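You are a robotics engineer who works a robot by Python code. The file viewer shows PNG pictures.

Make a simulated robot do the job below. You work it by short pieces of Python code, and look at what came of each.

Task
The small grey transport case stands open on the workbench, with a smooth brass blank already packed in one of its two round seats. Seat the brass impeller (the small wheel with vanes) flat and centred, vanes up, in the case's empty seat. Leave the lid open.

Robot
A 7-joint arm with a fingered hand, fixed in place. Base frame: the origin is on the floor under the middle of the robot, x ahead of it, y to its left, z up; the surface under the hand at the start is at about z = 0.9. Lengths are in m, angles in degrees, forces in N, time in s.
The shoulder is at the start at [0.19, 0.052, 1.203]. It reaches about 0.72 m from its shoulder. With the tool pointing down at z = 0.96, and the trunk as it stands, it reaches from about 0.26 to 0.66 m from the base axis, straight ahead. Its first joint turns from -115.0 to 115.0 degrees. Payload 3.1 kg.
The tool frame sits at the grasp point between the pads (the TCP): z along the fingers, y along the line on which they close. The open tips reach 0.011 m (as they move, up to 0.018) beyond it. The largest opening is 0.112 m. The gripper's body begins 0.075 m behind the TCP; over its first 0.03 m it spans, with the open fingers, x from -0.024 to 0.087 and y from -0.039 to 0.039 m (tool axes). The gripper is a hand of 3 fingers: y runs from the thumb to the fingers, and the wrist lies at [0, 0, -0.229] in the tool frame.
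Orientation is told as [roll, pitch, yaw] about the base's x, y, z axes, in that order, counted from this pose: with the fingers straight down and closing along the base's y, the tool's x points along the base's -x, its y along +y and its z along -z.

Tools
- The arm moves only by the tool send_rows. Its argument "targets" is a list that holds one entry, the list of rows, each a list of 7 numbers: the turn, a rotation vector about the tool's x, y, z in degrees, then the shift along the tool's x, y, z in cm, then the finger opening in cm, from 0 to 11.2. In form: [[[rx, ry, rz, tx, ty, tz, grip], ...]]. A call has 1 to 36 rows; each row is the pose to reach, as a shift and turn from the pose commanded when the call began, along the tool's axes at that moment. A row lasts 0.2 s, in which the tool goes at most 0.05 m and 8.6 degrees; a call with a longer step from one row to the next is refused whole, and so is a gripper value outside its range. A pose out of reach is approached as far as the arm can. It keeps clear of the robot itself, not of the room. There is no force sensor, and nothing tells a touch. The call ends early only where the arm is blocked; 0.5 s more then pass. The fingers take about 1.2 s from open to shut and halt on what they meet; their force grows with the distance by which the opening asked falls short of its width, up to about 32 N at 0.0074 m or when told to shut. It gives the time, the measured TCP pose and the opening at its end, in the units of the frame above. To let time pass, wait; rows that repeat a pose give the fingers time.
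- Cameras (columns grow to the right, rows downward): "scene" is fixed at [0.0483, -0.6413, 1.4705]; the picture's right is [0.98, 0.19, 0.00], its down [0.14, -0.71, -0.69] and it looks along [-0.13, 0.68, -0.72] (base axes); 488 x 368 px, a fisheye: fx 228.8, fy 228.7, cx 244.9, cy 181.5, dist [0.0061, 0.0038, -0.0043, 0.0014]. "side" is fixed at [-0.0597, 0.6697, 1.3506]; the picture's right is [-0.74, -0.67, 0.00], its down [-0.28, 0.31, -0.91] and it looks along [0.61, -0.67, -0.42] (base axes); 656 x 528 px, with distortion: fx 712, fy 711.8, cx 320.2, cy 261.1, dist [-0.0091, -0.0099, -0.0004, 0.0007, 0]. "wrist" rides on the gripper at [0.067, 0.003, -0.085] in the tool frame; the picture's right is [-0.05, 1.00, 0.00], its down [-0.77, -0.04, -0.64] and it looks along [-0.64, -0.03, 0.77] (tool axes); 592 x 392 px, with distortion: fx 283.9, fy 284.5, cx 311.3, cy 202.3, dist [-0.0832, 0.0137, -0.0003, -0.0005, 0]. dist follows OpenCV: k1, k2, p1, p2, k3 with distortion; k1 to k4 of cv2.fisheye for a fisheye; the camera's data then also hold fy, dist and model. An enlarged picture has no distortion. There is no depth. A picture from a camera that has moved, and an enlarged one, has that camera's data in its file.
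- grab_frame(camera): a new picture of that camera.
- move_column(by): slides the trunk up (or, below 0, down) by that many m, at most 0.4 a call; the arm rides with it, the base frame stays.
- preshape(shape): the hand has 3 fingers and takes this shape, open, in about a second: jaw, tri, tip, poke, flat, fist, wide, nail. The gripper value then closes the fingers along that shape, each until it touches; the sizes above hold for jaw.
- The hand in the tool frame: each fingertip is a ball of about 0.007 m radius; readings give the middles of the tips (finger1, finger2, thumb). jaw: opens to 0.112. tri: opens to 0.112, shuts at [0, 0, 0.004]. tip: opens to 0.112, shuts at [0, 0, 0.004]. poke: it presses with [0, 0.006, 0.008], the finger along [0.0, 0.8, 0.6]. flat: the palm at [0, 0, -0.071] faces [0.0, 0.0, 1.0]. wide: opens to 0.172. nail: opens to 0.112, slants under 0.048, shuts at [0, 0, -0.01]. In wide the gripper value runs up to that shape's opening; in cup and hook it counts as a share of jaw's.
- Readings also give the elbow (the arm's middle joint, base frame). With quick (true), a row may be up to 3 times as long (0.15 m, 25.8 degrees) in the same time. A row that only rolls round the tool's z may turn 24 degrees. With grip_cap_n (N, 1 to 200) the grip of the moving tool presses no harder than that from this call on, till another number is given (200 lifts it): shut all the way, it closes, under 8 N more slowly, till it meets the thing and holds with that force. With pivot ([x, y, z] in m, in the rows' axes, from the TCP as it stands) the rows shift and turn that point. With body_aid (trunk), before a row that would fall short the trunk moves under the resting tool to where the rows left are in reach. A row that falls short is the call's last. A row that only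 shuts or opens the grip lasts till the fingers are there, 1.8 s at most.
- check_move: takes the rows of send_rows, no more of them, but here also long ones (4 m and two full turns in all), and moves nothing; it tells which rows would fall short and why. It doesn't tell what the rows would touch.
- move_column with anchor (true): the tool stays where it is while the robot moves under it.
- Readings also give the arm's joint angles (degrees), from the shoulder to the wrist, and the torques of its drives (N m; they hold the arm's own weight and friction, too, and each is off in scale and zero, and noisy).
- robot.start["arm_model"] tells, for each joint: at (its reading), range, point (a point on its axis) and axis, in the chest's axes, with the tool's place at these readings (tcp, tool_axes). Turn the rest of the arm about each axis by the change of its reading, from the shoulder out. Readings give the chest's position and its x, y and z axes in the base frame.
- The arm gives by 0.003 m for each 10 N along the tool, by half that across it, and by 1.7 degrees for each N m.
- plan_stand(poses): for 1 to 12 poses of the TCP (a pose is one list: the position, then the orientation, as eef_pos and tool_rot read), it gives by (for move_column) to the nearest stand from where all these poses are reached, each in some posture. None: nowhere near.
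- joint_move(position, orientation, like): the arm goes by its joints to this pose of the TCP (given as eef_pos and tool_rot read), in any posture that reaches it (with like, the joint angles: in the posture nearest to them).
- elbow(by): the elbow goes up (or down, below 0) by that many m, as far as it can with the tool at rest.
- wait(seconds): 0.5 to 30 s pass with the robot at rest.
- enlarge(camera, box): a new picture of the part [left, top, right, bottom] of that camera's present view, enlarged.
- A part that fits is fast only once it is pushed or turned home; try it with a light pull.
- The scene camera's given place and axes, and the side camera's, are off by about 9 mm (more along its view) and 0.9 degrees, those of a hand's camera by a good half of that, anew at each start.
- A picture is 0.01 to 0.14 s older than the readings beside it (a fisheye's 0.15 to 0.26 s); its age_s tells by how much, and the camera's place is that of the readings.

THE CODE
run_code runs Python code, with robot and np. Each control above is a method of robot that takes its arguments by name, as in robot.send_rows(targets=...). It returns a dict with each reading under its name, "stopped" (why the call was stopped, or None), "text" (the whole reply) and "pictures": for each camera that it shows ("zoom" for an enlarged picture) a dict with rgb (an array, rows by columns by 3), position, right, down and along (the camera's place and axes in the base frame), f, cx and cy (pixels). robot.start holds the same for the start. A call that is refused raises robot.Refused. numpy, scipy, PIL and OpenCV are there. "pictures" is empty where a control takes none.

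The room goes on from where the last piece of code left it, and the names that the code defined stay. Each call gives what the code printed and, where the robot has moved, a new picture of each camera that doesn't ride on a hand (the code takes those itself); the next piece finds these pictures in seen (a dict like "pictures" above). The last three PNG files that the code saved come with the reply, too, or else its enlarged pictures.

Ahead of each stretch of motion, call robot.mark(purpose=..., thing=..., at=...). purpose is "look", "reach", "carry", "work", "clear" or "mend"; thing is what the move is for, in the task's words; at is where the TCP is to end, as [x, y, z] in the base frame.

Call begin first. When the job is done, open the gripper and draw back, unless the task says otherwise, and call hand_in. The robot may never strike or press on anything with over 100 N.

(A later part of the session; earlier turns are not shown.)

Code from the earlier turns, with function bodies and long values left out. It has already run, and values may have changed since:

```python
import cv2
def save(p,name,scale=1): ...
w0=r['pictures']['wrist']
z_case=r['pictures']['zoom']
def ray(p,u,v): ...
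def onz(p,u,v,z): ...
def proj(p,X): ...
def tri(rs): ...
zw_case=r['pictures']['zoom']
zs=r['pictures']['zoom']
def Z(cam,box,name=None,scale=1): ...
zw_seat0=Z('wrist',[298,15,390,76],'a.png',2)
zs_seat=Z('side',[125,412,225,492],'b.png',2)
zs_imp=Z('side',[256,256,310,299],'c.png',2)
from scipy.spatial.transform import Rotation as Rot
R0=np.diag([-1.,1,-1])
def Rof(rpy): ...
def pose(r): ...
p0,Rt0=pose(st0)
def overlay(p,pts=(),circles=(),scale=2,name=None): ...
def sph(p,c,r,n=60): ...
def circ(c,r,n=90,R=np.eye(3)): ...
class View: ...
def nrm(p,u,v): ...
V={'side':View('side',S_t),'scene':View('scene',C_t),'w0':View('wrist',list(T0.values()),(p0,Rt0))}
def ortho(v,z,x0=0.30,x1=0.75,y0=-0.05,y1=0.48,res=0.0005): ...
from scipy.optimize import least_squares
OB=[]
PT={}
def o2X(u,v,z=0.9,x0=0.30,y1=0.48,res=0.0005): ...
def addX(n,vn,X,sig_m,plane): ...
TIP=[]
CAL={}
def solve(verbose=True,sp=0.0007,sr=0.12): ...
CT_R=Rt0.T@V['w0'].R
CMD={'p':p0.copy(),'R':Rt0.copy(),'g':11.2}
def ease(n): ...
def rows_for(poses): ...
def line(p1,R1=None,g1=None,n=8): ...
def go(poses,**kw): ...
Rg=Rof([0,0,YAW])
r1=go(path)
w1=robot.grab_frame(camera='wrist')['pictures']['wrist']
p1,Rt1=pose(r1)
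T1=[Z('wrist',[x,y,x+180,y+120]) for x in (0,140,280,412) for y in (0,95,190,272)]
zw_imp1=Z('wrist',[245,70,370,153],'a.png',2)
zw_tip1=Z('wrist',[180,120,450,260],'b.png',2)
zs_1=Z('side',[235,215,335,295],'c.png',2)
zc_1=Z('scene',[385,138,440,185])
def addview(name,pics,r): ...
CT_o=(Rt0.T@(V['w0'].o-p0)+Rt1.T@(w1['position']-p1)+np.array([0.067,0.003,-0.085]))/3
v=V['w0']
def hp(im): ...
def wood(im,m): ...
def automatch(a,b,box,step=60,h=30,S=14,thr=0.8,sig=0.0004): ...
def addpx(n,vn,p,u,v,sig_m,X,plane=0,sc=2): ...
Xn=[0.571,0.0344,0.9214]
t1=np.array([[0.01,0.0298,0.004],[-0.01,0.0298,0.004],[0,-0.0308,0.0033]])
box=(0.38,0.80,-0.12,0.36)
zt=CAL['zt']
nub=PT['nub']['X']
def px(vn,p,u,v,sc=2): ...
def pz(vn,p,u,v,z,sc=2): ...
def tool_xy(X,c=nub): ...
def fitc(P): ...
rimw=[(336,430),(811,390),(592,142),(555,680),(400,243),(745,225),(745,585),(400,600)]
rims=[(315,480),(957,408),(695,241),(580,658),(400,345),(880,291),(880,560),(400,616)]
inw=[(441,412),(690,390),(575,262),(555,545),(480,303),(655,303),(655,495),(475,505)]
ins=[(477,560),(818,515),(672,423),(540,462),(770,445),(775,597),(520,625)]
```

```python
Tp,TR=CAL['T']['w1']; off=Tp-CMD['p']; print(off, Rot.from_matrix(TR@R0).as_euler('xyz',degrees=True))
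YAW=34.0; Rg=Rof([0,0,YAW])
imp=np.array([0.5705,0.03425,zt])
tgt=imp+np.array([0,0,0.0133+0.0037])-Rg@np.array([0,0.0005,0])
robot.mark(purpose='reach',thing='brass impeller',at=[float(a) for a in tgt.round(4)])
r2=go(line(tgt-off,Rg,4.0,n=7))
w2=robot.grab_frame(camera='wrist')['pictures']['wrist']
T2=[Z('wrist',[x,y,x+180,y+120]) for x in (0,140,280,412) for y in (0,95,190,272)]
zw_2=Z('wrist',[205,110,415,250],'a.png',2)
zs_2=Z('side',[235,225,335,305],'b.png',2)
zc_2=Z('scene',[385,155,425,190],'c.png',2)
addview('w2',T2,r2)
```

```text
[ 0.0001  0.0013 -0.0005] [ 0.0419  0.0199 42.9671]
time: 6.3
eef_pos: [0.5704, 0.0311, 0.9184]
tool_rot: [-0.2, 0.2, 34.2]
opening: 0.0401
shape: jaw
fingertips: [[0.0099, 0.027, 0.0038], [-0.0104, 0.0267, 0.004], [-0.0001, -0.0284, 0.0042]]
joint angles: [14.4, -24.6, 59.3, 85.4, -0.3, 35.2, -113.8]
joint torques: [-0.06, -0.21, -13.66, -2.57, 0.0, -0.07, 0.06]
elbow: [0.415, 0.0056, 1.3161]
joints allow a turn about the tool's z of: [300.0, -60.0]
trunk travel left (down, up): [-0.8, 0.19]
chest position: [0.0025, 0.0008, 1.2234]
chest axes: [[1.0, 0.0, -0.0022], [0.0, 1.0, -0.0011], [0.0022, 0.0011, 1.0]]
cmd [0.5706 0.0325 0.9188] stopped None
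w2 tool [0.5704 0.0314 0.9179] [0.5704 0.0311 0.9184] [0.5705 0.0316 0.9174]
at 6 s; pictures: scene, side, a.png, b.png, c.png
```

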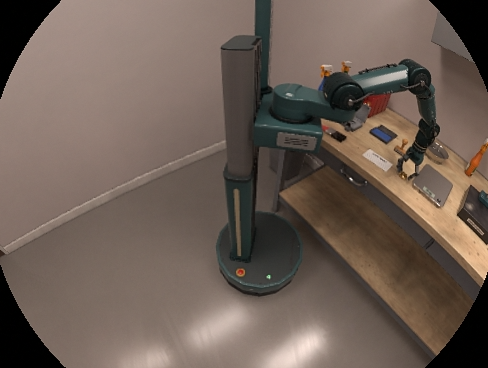

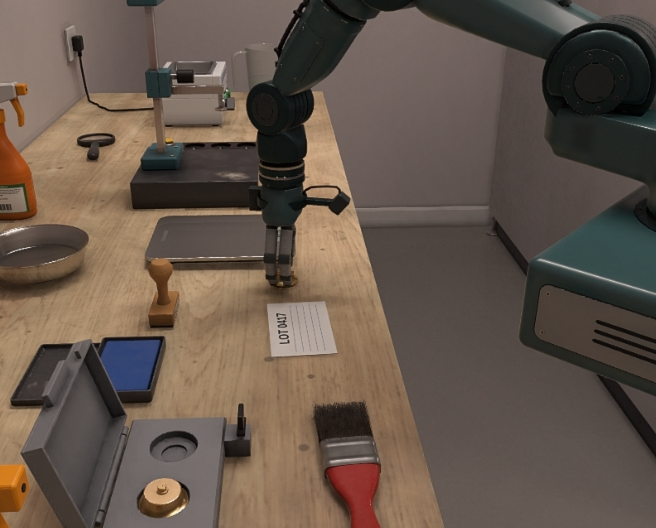

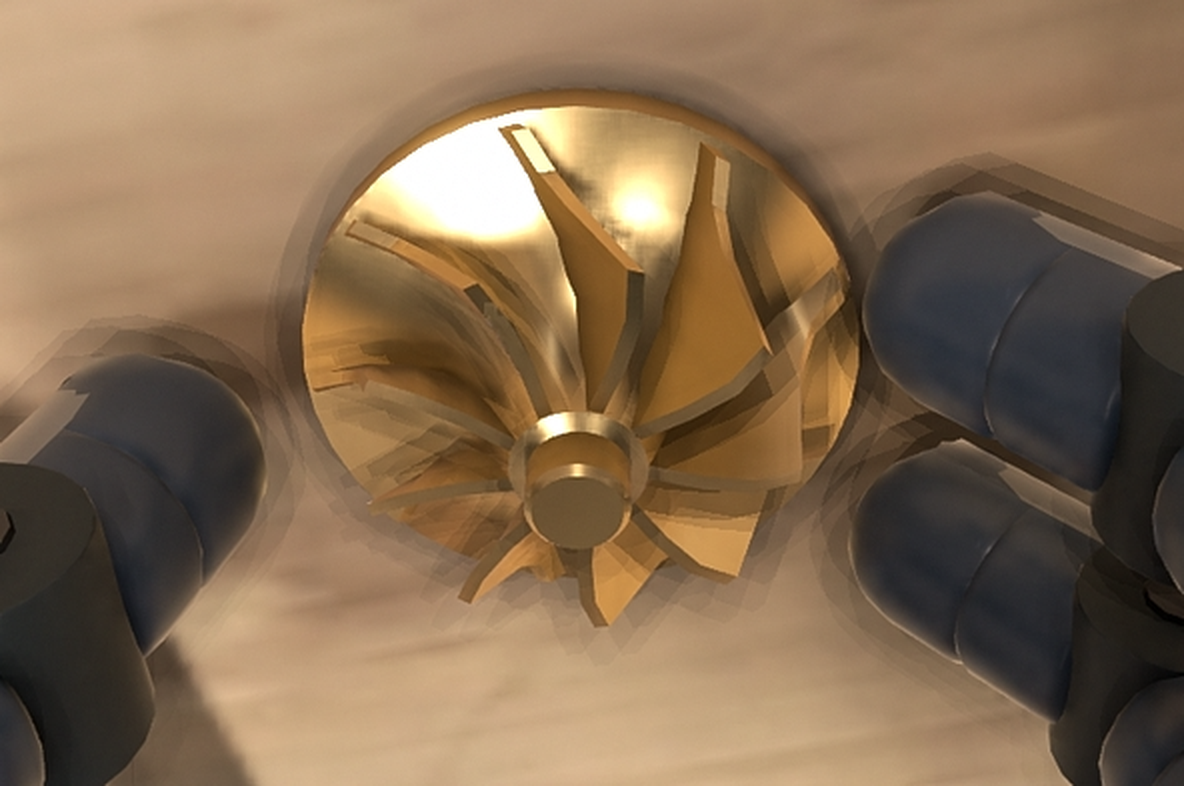

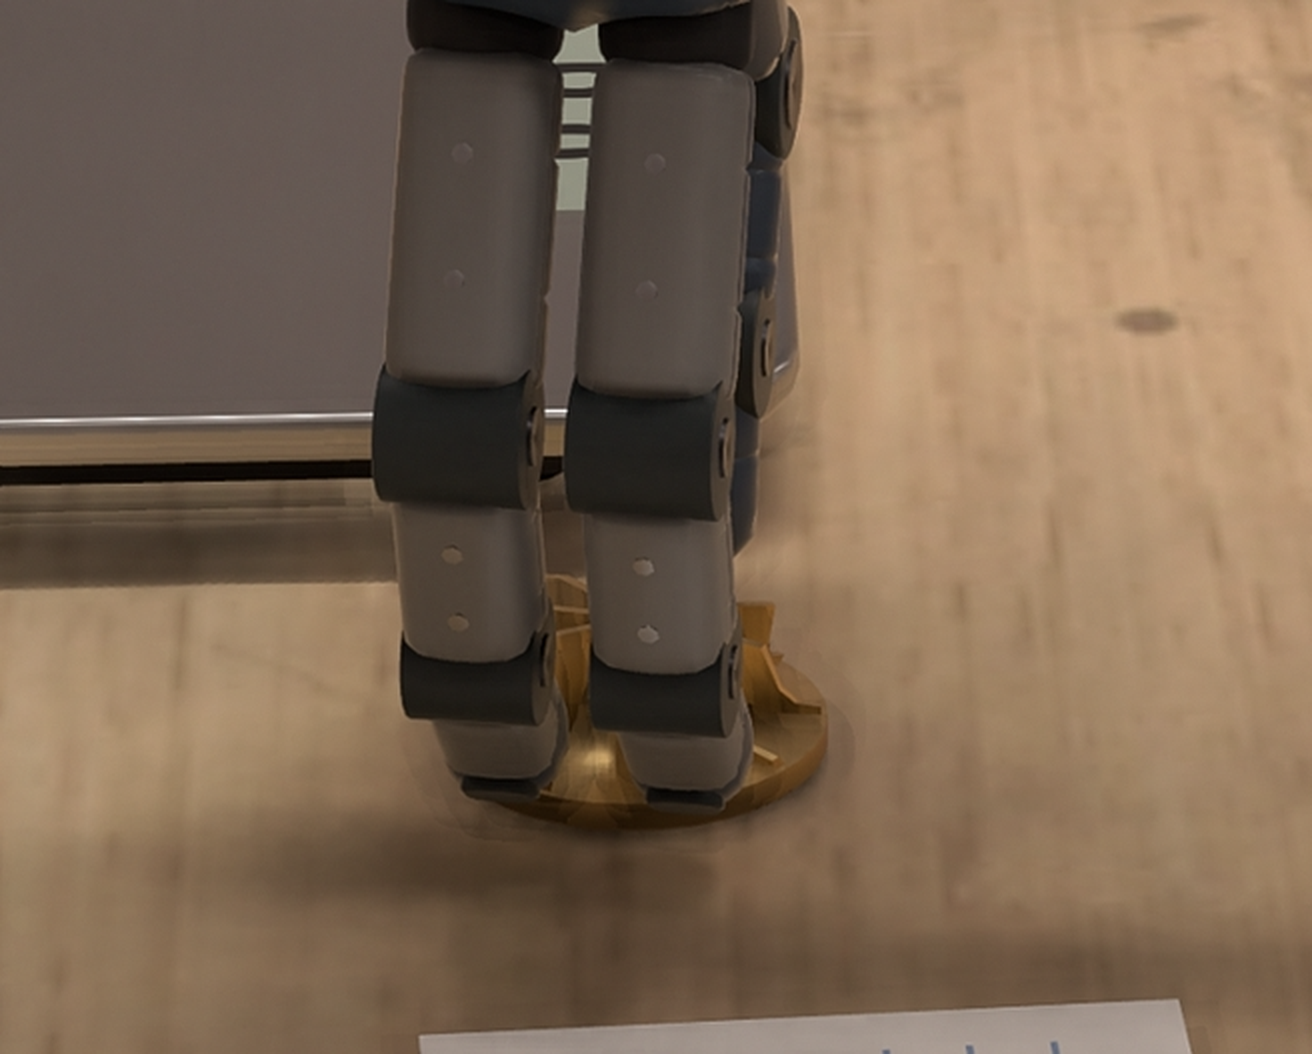

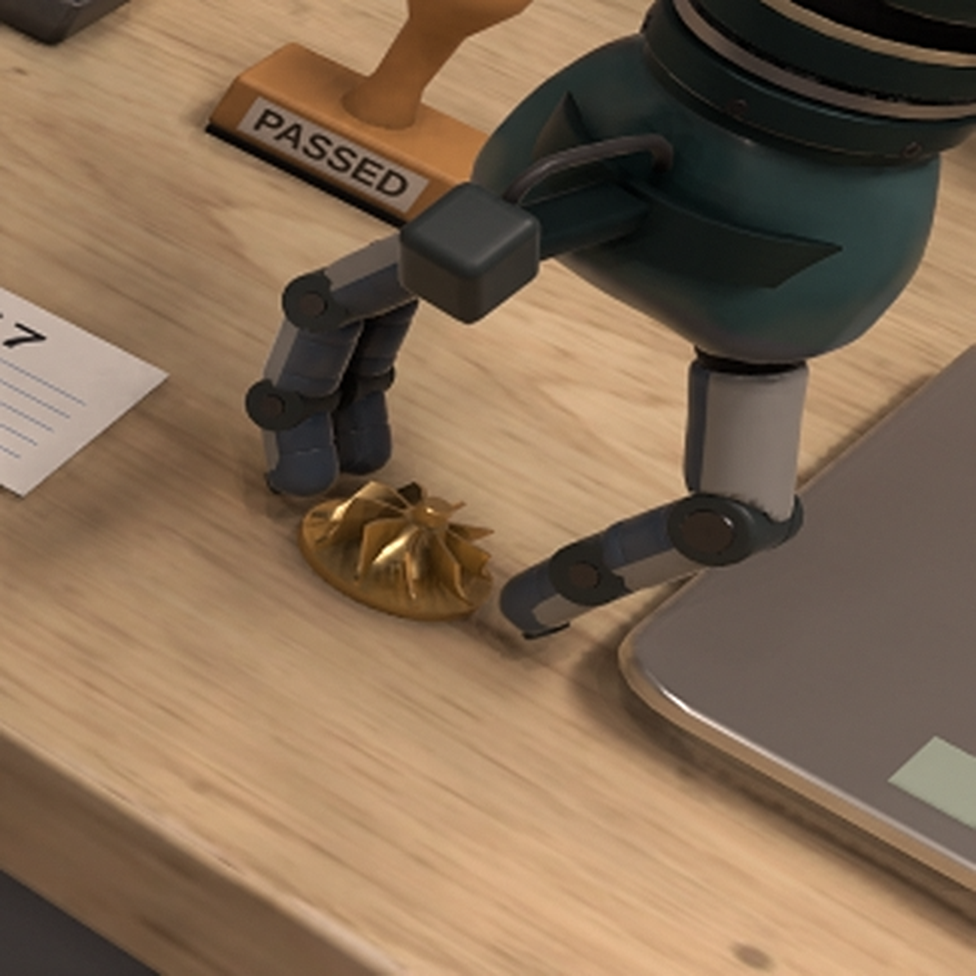

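```python
addpx('nub','w2',zw_2,577,512,.00015,Xn)
vt1=[(838,412),(707,283),(510,272),(367,381),(333,555),(423,703),(582,762),(750,716),(847,585)]
vt2=[(772,352),(636,272),(471,289),(361,384),(372,500),(465,600),(600,626),(735,578),(800,484)]
vts=[(770,505),(905,447),(920,366),(824,302),None,(480,316),(405,384),(442,463),(588,508)]
for i in range(9):
    X=pz('w1',zw_imp1,*vt1[i],zt+.016)
    addpx(f'v{i}','w1',zw_imp1,*vt1[i],.0003,X); addpx(f'v{i}','w2',zw_2,*vt2[i],.0003,X)
    if vts[i]: addpx(f'v{i}','side',zs_imp,*vts[i],.0003,X)
automatch('w2','w1',(0.48,0.72,-0.08,0.2),step=40,h=24,thr=.75)
solve()
Tp,TR=CAL['T']['w2']; zt=CAL['zt']; nub=PT['nub']['X']
print(Tp,'nub',nub,'in tool',TR.T@(nub-Tp)*1e3,'table in tool',(Tp[2]-zt)*1e3)
for i in range(9):
    q=TR.T@(PT[f'v{i}']['X']-nub)*1e3; print(q.round(1),np.hypot(*q[:2]).round(1),np.degrees(np.arctan2(q[1],q[0])).round(0),((PT[f'v{i}']['X'][2]-zt)*1e3).round(1))
t2=np.array([[0.01,0.0268,0.004],[-0.01,0.0268,0.004],[0,-0.0279,0.0033]])
tw=[Tp+TR@t for t in t2]
for vn,p,nm in (('w2',zw_2,'a'),('side',zs_2,'b'),('scene',zc_2,'c')):
    q=V[vn].cal(p); overlay(q,tw+[nub],[sph(q,t,.007) for t in tw]+[circ([nub[0],nub[1],zt+.003],.0202)],name=nm+'.png')
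```

```text
w2 w1 18 [-2.5022  0.9436] [0.3016 0.2595]
side [-0.4 -9.8 -1.4] [-0.    0.4  -0.06] sd [1.7 1.7 1.2] [0.06 0.06 0.13]
scene [-7.  -8.2 -6.2] [0.21 0.33 0.13] sd [2.8 2.7 2.5] [0.11 0.09 0.16]
wrist [-4.4  1.3  2.4] [0.07 0.7  0.12] sd [0.4 0.4 0.5] [0.11 0.1  0.15]
w0 [ 0.11  0.2  -0.01] [0.05 0.08 0.08]
w1 [-0.03 -0.96 -0.12] [-0.04 -0.03 -0.06]
w2 [0.01 0.96 0.22] [ 0.01 -0.03 -0.02]
table 0.9009 0.0006 rms 0.28 tips [0.8 0.4 0.5 0.5 0.5 0.5 0.6 0.2 0.5 0.4 0.6 0.7]
[0.5704 0.0323 0.9181] nub [0.5704 0.0334 0.9213] in tool [-0.5775  0.8816 -3.1553] table in tool 17.231111002545486
[ 8.3 12.9  5.3] 15.3 57.0 15.0
[14.5  4.6  5.3] 15.2 17.0 15.1
[13.8 -5.9  5.4] 15.0 -23.0 15.0
[  6.9 -13.5   5.5] 15.1 -63.0 15.0
[ -4.4 -14.9   7.7] 15.5 -106.0 12.7
[-12.4  -9.    5.6] 15.3 -144.0 14.8
[-15.    0.8   5.3] 15.0 177.0 15.1
[-10.8  10.6   5.3] 15.2 136.0 15.1
[-1.9 15.   5. ] 15.1 97.0 15.3
at 6 s; pictures: a.png, b.png, c.png
```

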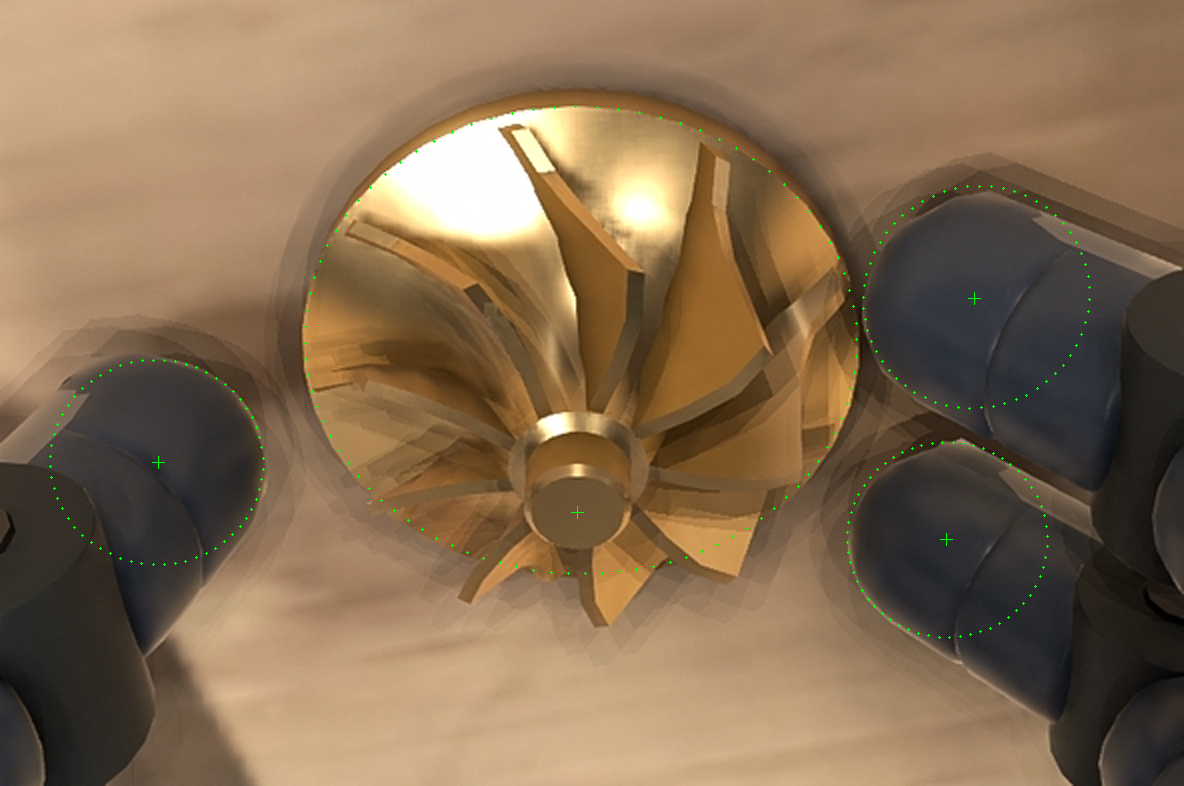

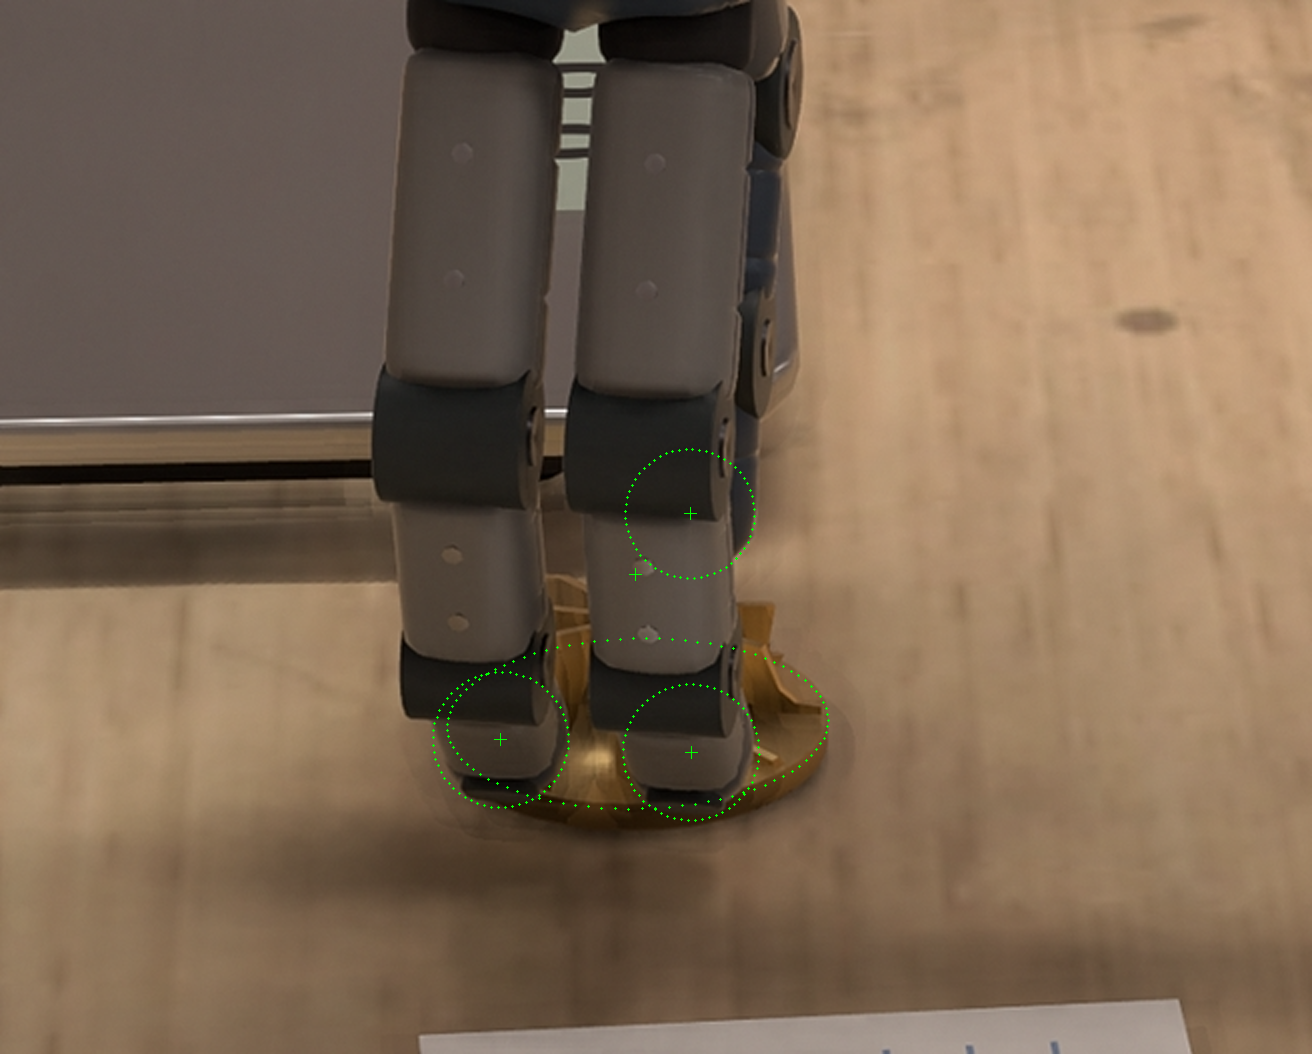

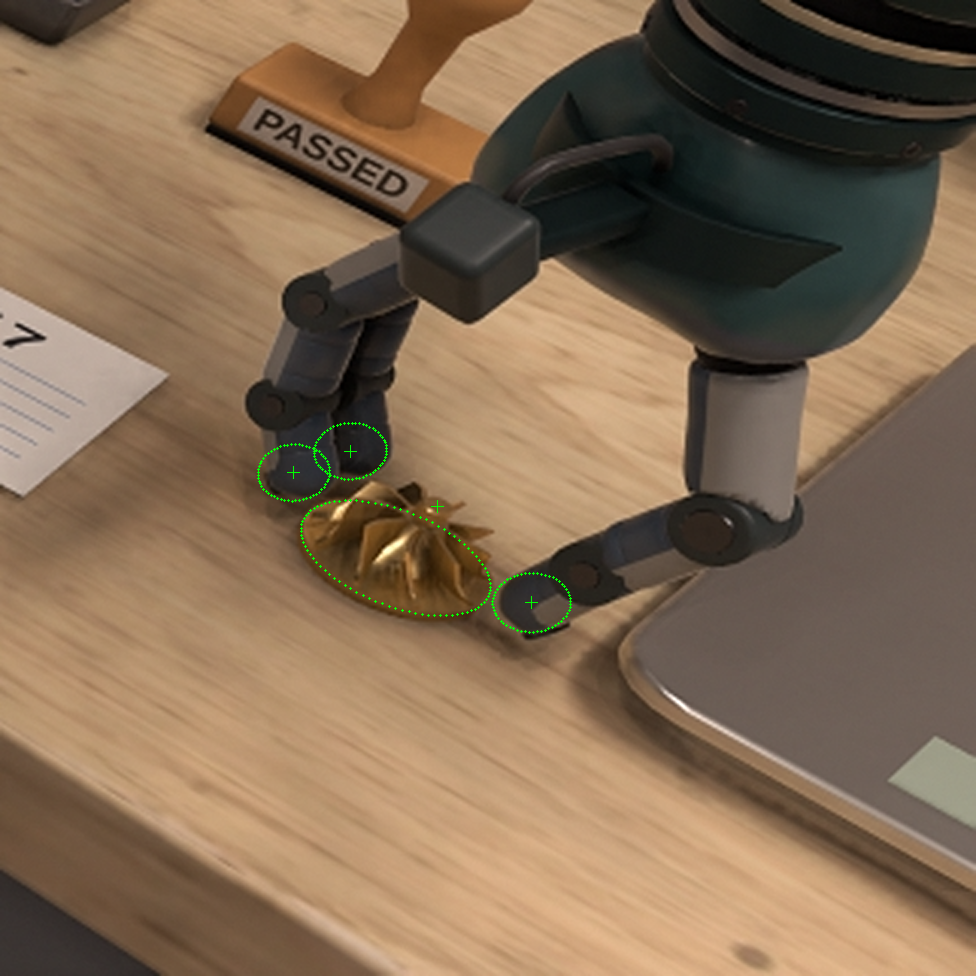

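```python
pg=CMD['p']+np.array([0,0.0005,-0.001])
r3=go([(pg,Rg,3.5),(pg,Rg,0.0)],grip_cap_n=10)
zw_3=Z('wrist',[205,110,415,250],'a.png',2)
zs_3=Z('side',[235,225,335,305],'b.png',2)
zc_3=Z('scene',[385,155,425,190],'c.png',2)
```

```text
time: 7.8
eef_pos: [0.5702, 0.0309, 0.9179]
tool_rot: [-0.1, 0.2, 34.2]
opening: 0.0248
shape: jaw
fingertips: [[0.0108, 0.0195, 0.0047], [-0.0099, 0.0198, 0.0037], [0.001, -0.0182, 0.0034]]
joint angles: [14.4, -24.6, 59.4, 85.5, -0.2, 35.1, -113.8]
joint torques: [-0.26, -0.14, -13.51, -3.01, -0.03, -0.08, 0.06]
elbow: [0.415, 0.0056, 1.3161]
joints allow a turn about the tool's z of: [300.0, -60.0]
trunk travel left (down, up): [-0.8, 0.19]
chest position: [0.0025, 0.0007, 1.2234]
chest axes: [[1.0, 0.0, -0.0022], [0.0, 1.0, -0.001], [0.0022, 0.001, 1.0]]
cmd [0.5706 0.033  0.9178] stopped None
at 8 s; pictures: scene, side, a.png, b.png, c.png
```

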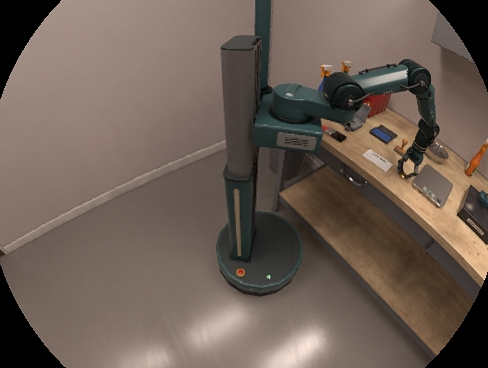

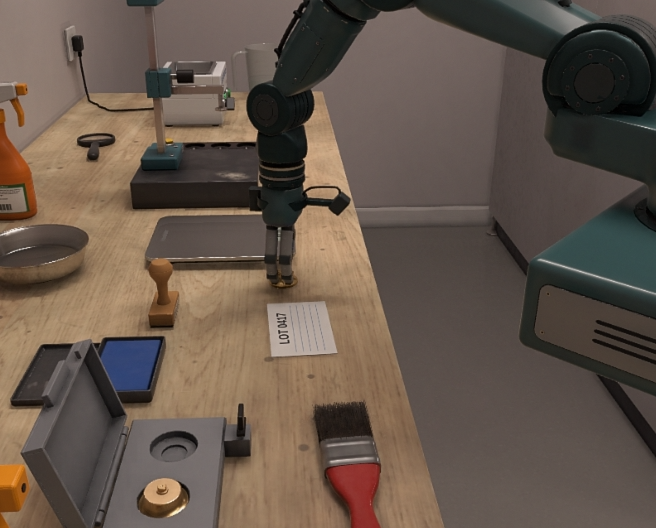

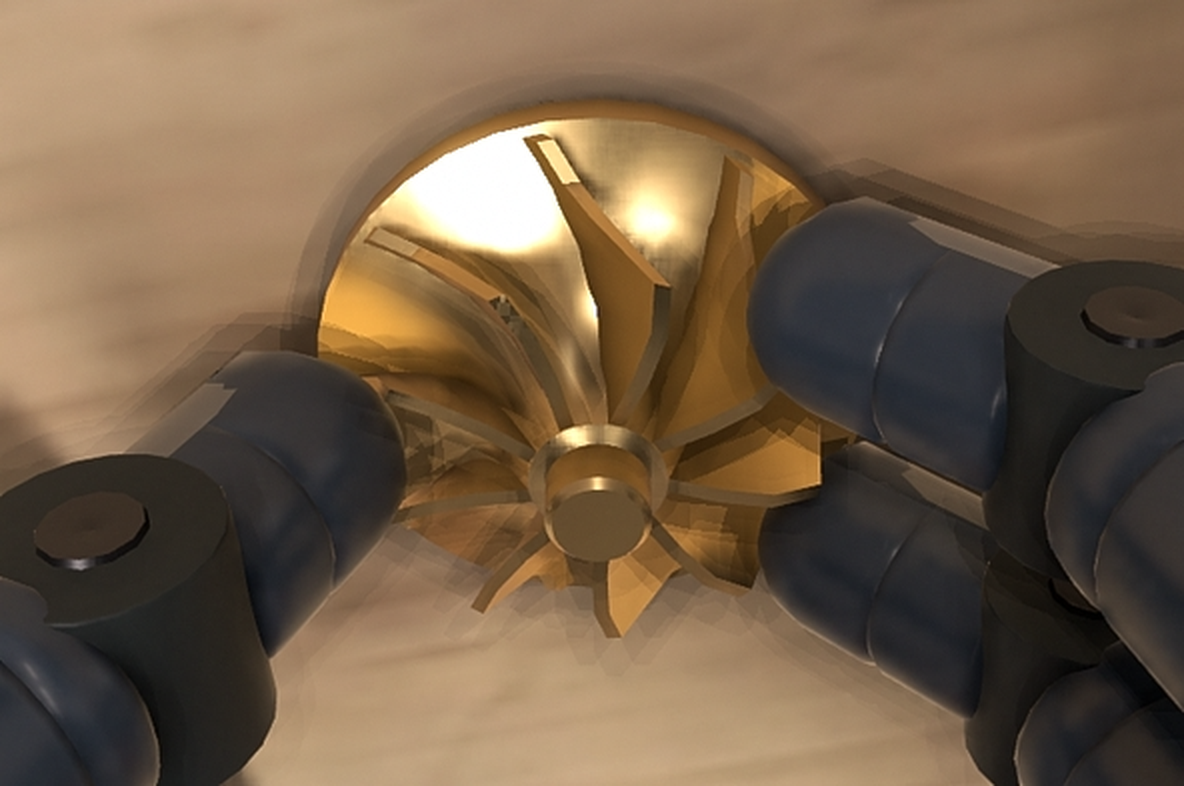

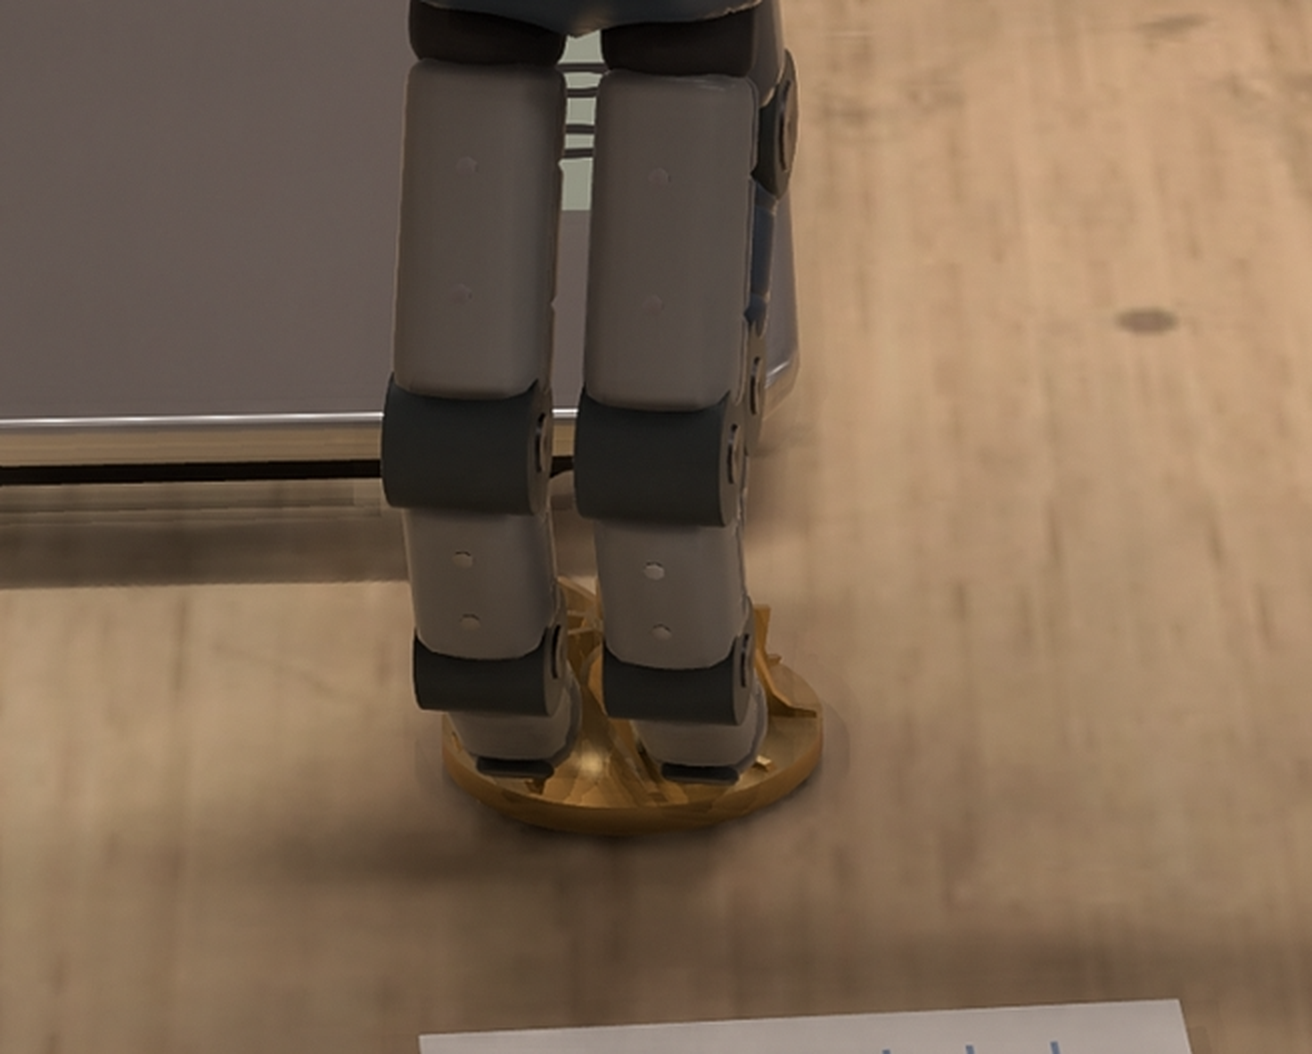

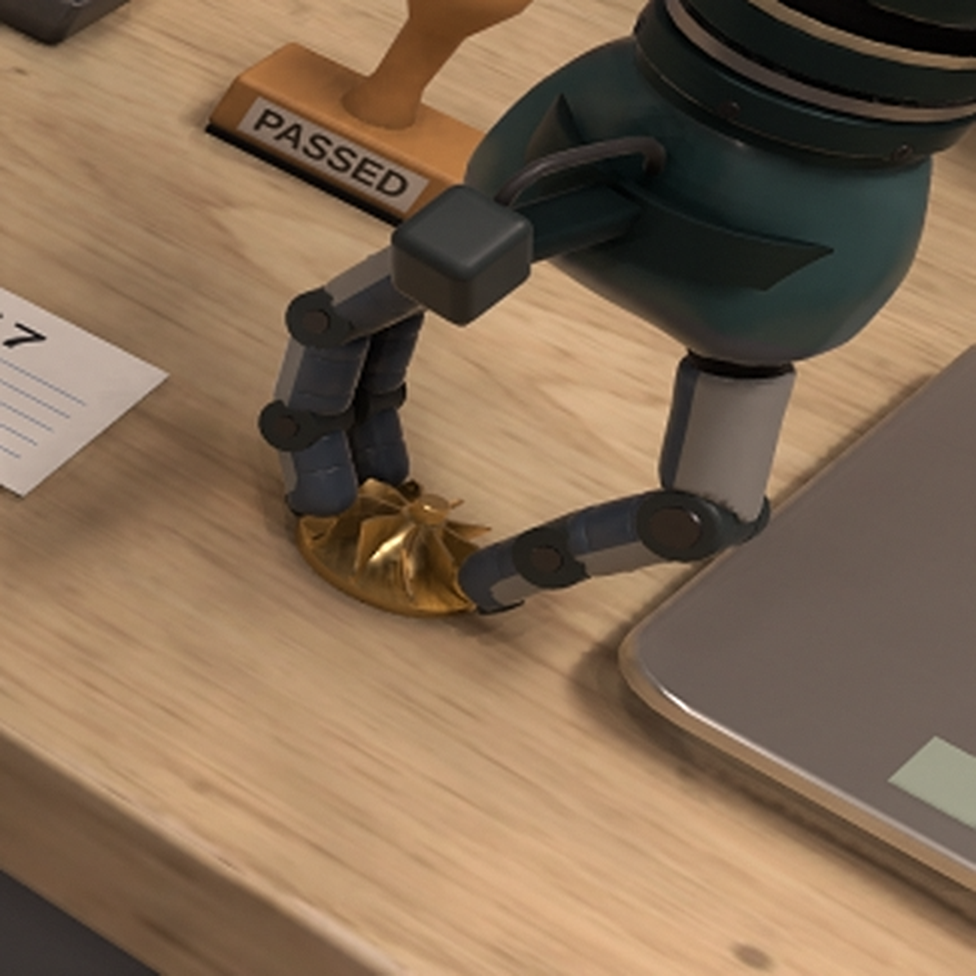

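```python
robot.mark(purpose='carry',thing='brass impeller',at=[0.383,0.365,0.933])
r4=go(line(CMD['p']+np.array([0,0,0.035]),n=5))
zw_4=Z('wrist',[205,110,415,250],'a.png',2)
zs_4=Z('side',[235,205,335,285],'b.png',2)
zc_4=Z('scene',[387,150,427,185],'c.png',2)
```

```text
time: 9.1
eef_pos: [0.5722, 0.0324, 0.9533]
tool_rot: [-0.2, 0.1, 34.2]
opening: 0.0233
shape: jaw
fingertips: [[0.0108, 0.0195, 0.0047], [-0.0099, 0.0198, 0.0037], [0.001, -0.0182, 0.0034]]
joint angles: [14.6, -25.0, 53.3, 87.3, -0.2, 39.2, -113.6]
joint torques: [-0.76, 0.24, -12.74, -3.7, -0.09, 0.12, 0.05]
elbow: [0.4043, 0.0031, 1.3355]
joints allow a turn about the tool's z of: [300.0, -60.0]
trunk travel left (down, up): [-0.8, 0.19]
chest position: [0.0024, 0.0007, 1.2234]
chest axes: [[1.0, 0.0, -0.0021], [0.0, 1.0, -0.001], [0.0021, 0.001, 1.0]]
cmd [0.5706 0.033  0.9528] stopped None
at 9 s; pictures: scene, side, a.png, b.png, c.png
```

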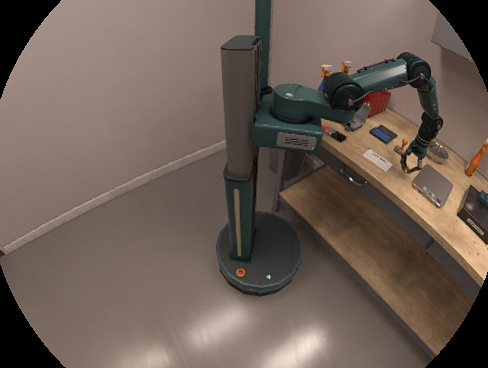

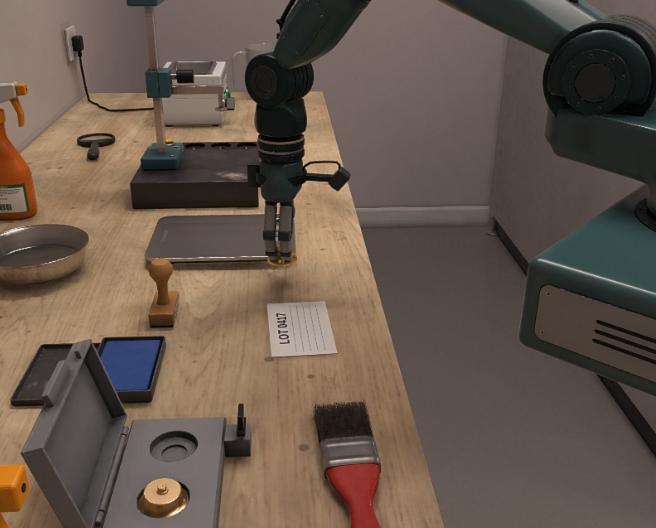

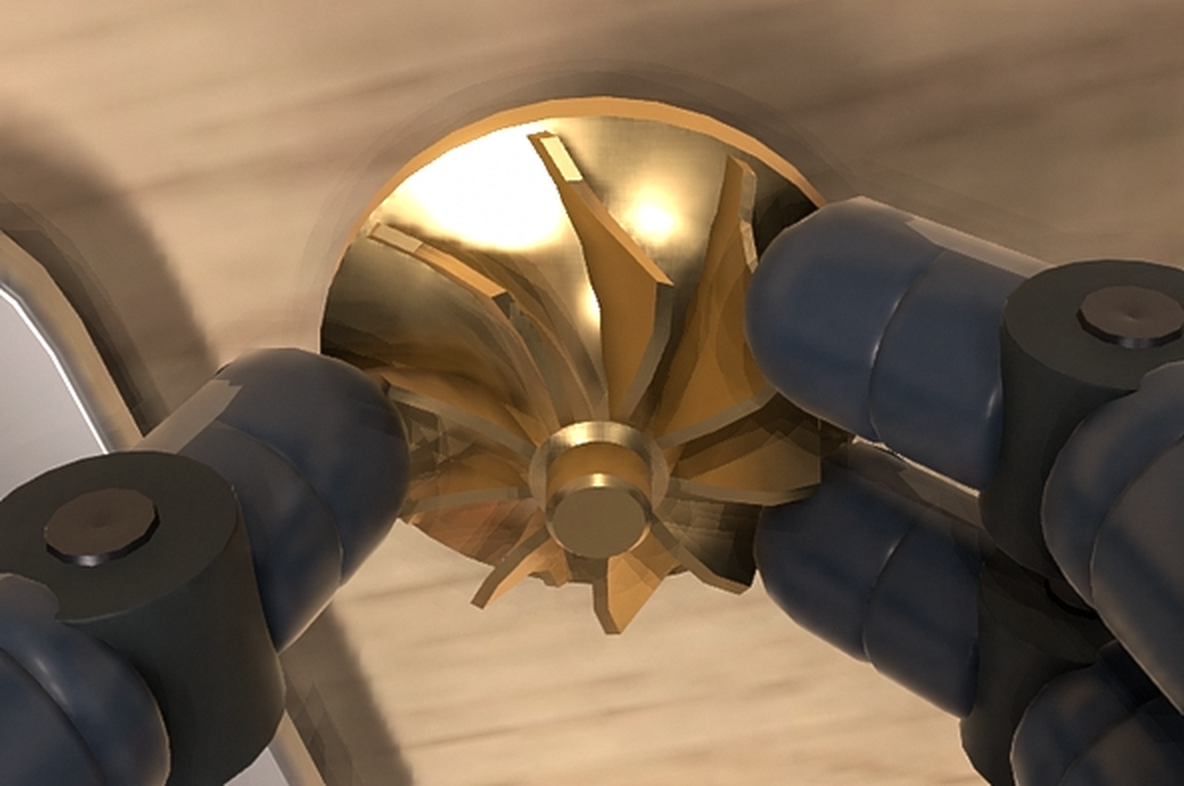

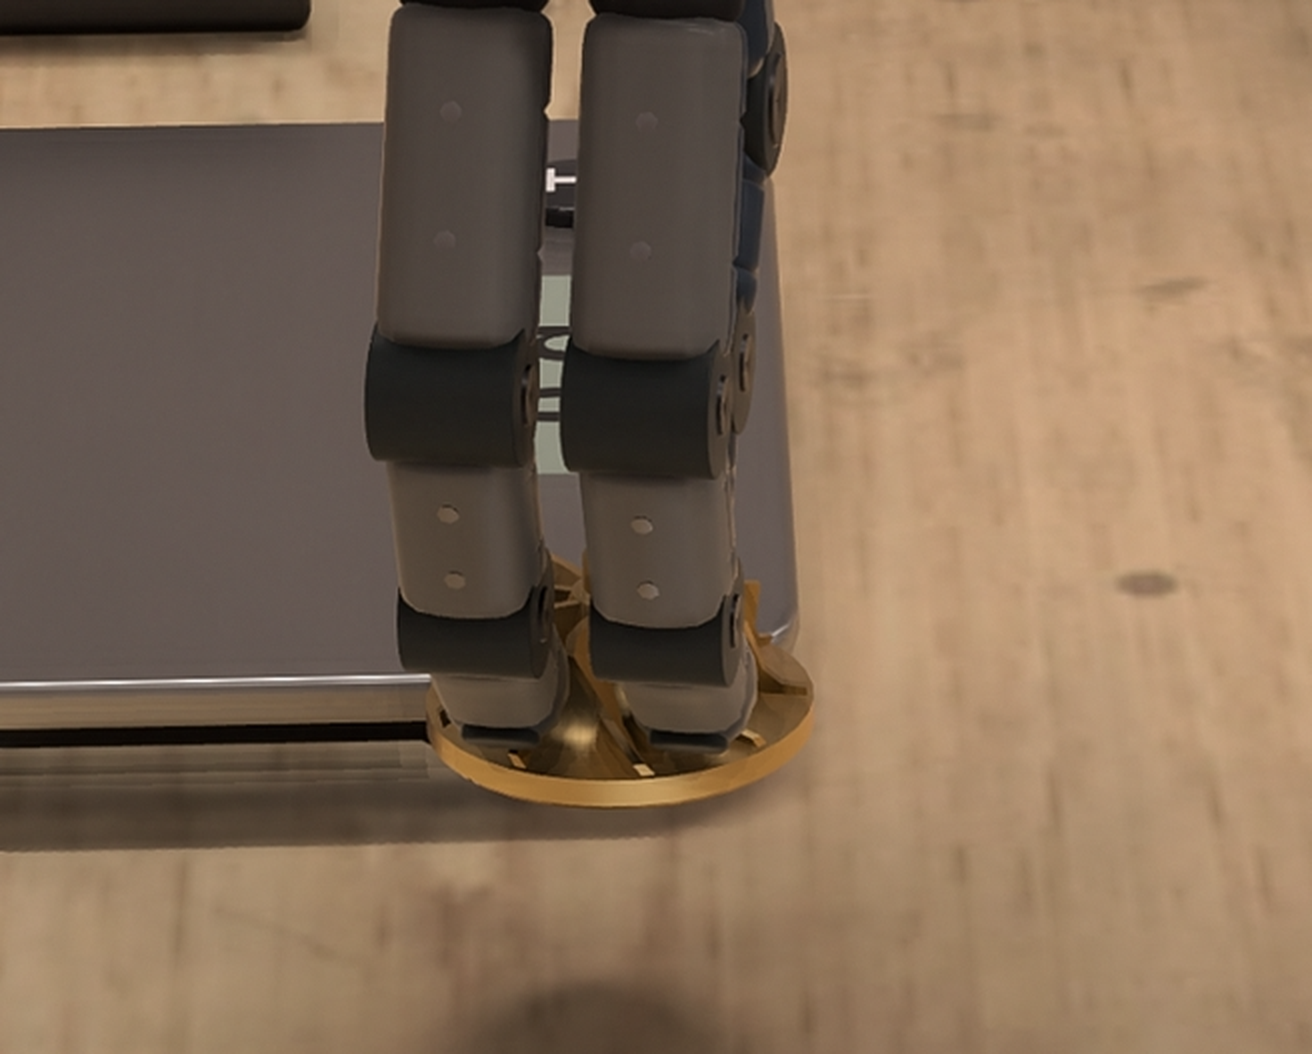

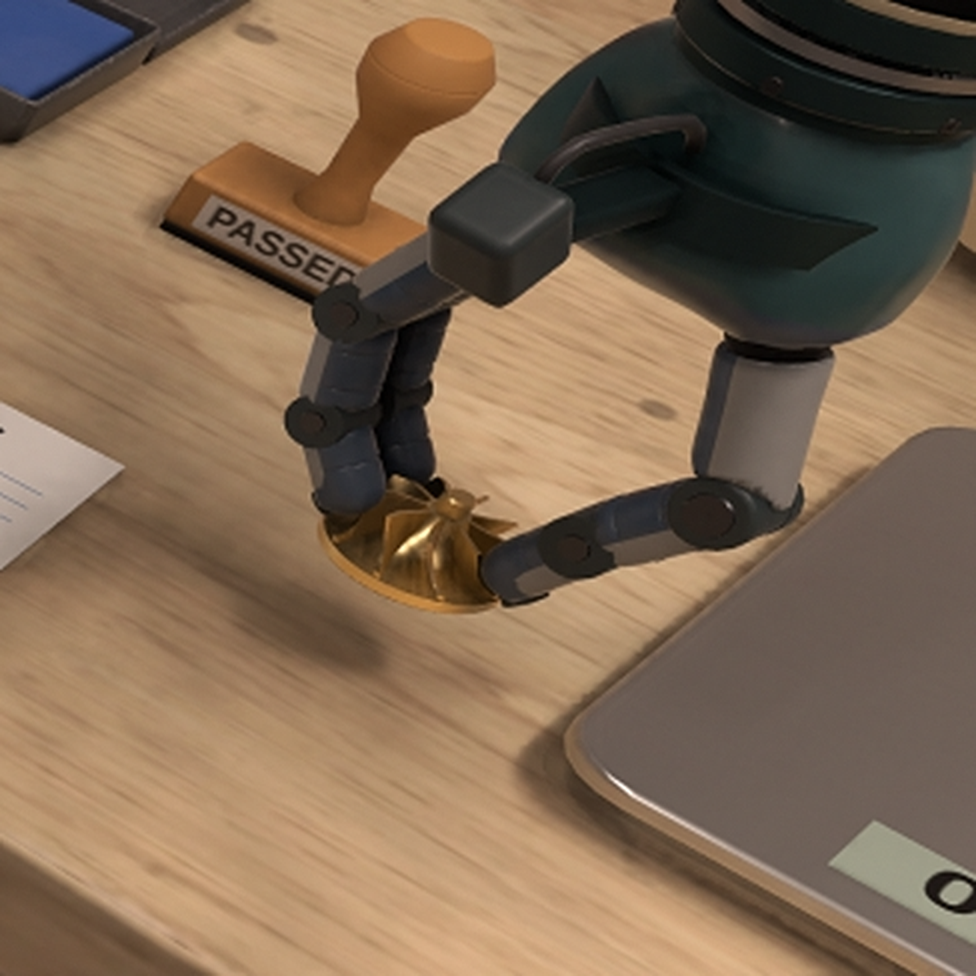

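```python
base0=np.array([nub[0],nub[1],zt]); Tp2,TR2=CAL['T']['w2']
# model points, in the tool frame of view w2
feat2={'nub':((577,512),.0204),'v1':((636,272),.0151),'v2':((471,289),.0151),'v5':((465,600),.0151),'v6':((600,626),.0151),'v7':((735,578),.0151),'e1':((513,125),.0045),'e2':((353,221),.0045),'e0':((713,147),.0045)}
MOD={k:TR2.T@(pz('w2',zw_2,*uv,zt+h)-base0) for k,(uv,h) in feat2.items()}
def inhand(p,obs):
    def res(x):
        R=Rot.from_rotvec(x[3:]).as_matrix(); out=[]
        for k,(u,v) in obs.items():
            c=(R@MOD[k]+x[:3]-CAL['o'])@CAL['R']; out+=list((c/np.linalg.norm(c)-nrm(p,(u+.5)/2-.5,(v+.5)/2-.5))*p['f']*2)
        return out
    s=least_squares(res,np.array([0,0,.016,0,0,0.]),x_scale=[1e-3]*3+[.02]*3)
    print('base centre in tool',(s.x[:3]*1e3).round(2),'rot',np.degrees(s.x[3:]).round(1),'rms px',np.sqrt(np.mean(s.fun**2)).round(1)); return s.x
ih=inhand(zw_4,{'nub':(599,522),'v1':(664,283),'v2':(503,297),'v5':(477,606),'v6':(612,632),'v7':(752,590),'e1':(541,132),'e2':(375,226),'e0':(738,157)})
for z in (0.920,0.9205,0.921):
    print(z,fitc([pz('w0',zw_seat0,*a,z) for a in rimw])[:2],fitc([pz('side',zs_seat,*a,z) for a in rims])[:2])
YAW=43.0; Rp=Rof([0,0,YAW])
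seat=np.array([0.3829,0.3652,0.9207])
hov=seat+np.array([0,0,0.016])-Rp@ih[:3]
print(hov)
P0=CMD['p'].copy(); B1=P0+np.array([-0.01,0.015,0.075]); B2=hov+np.array([0.008,-0.02,0.09]); w=Rot.from_matrix(CMD['R'].T@Rp).as_rotvec()
ss=ease(20)
path=[((1-s)**3*P0+3*s*(1-s)**2*B1+3*s*s*(1-s)*B2+s**3*hov,CMD['R']@Rot.from_rotvec(w*s).as_matrix(),0.0) for s in ss]
print(np.array([q[0] for q in path])); print(np.linalg.norm(np.diff([P0]+[q[0] for q in path],axis=0),axis=1).round(3))
print(robot.check_move(targets=[rows_for(path)])['text'])
# lid and latch
print('lid corner',tri([ray(V['w0'].cal(w0),757/2,308/2),ray(V['scene'].cal(zs),332/2,303/2)]))
print('latch top',tri([ray(V['w0'].cal(zw_case),182/2,160/2),ray(V['side'].cal(z_case),577,40)]))
```

```text
base centre in tool [-1.01  2.07 16.76] rot [1.  0.3 1.8] rms px 1.2
0.92 (array([0.3829, 0.3653]), np.float64(0.021900427589123708)) (array([0.3834, 0.3646]), np.float64(0.02199005462626749))
0.9205 (array([0.3828, 0.3652]), np.float64(0.02186918349608227)) (array([0.3828, 0.3649]), np.float64(0.021964435427339425))
0.921 (array([0.3827, 0.3652]), np.float64(0.021837939403047107)) (array([0.3823, 0.3653]), np.float64(0.021938816228403817))
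[0.3836 0.363  0.9535]
[[0.5704 0.0333 0.9542]
 [0.5696 0.0346 0.9582]
 [0.5676 0.0379 0.9645]
 [0.5637 0.0445 0.9726]
 [0.557  0.0559 0.9818]
 [0.547  0.0731 0.9912]
 [0.5334 0.0966 1.    ]
 [0.5165 0.126  1.0074]
 [0.4971 0.1598 1.0126]
 [0.4764 0.1961 1.015 ]
 [0.4556 0.2326 1.0144]
 [0.4363 0.2667 1.0108]
 [0.4196 0.2964 1.0045]
 [0.4062 0.3205 0.9961]
 [0.3964 0.3383 0.9864]
 [0.39   0.3502 0.9764]
 [0.3863 0.3574 0.9672]
 [0.3844 0.361  0.9599]
 [0.3837 0.3626 0.9551]
 [0.3836 0.363  0.9535]]
[0.001 0.004 0.007 0.011 0.016 0.022 0.029 0.035 0.039 0.042 0.042 0.039 0.035 0.029 0.023 0.017 0.012 0.008 0.005 0.002]
every row is in reach
fingertips at the last pose, as now bent (base frame): [[0.363, 0.37, 0.95], [0.377, 0.384, 0.95], [0.396, 0.35, 0.951]]
lid corner (array([0.4742, 0.3962, 1.0071]), [np.float64(0.0019581482845882803), np.float64(0.0019581482845884308)])
latch top (array([0.3504, 0.3107, 0.9474]), [np.float64(5.766936564481283e-05), np.float64(5.7669365644829166e-05)])
at 9 s; pictures: scene, side
```

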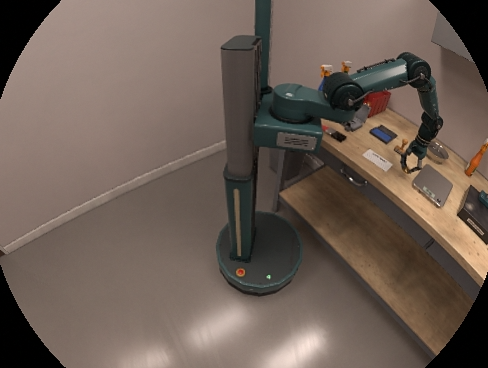

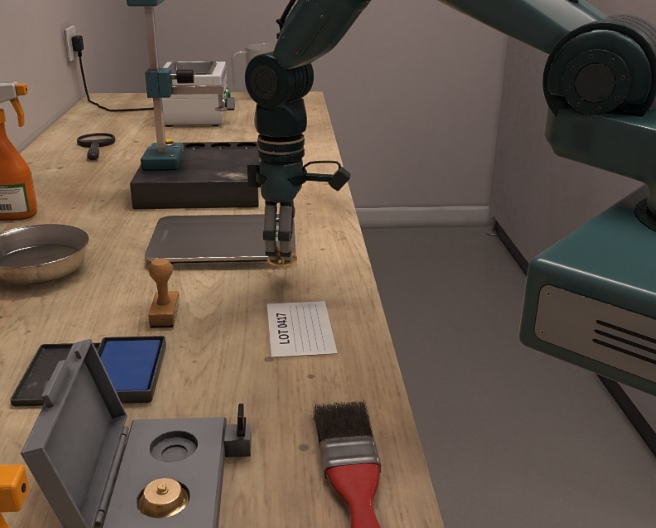

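```python
r5=go(path)
w5=robot.grab_frame(camera='wrist')['pictures']['wrist']; save(w5,'a.png',2)
T5=[Z('wrist',[x,y,x+180,y+120]) for x in (0,140,280,412) for y in (0,95,190,272)]
zw_5=Z('wrist',[205,85,415,225],'b.png',2)
zw_5b=Z('wrist',[205,110,415,250])
zs_5=Z('side',[115,390,235,486],'c.png',2)
zc_5=Z('scene',[330,105,370,140])
addview('w5',T5,r5)
```

```text
time: 13.5
eef_pos: [0.3832, 0.3628, 0.9535]
tool_rot: [-0.2, -0.1, 43.0]
opening: 0.0
shape: jaw
fingertips: [[0.0099, 0.0029, 0.0028], [-0.01, 0.0029, 0.0041], [-0.0003, -0.0008, 0.0025]]
joint angles: [-18.8, -40.2, 51.0, 92.0, -0.3, 36.9, -73.7]
joint torques: [-0.07, -0.23, -12.43, -2.7, -0.03, -0.05, 0.09]
elbow: [0.2989, 0.2183, 1.3461]
joints allow a turn about the tool's z of: [260.0, -100.0]
trunk travel left (down, up): [-0.8, 0.19]
chest position: [0.0019, 0.0046, 1.2228]
chest axes: [[1.0, 0.0, -0.0013], [0.0, 1.0, -0.0028], [0.0013, 0.0028, 1.0]]
cmd [0.3836 0.363  0.9535] stopped None
w5 tool [0.3838 0.3629 0.9533] [0.3832 0.3628 0.9535] [0.3844 0.363  0.9531]
at 14 s; pictures: scene, side, a.png, b.png, c.png
```

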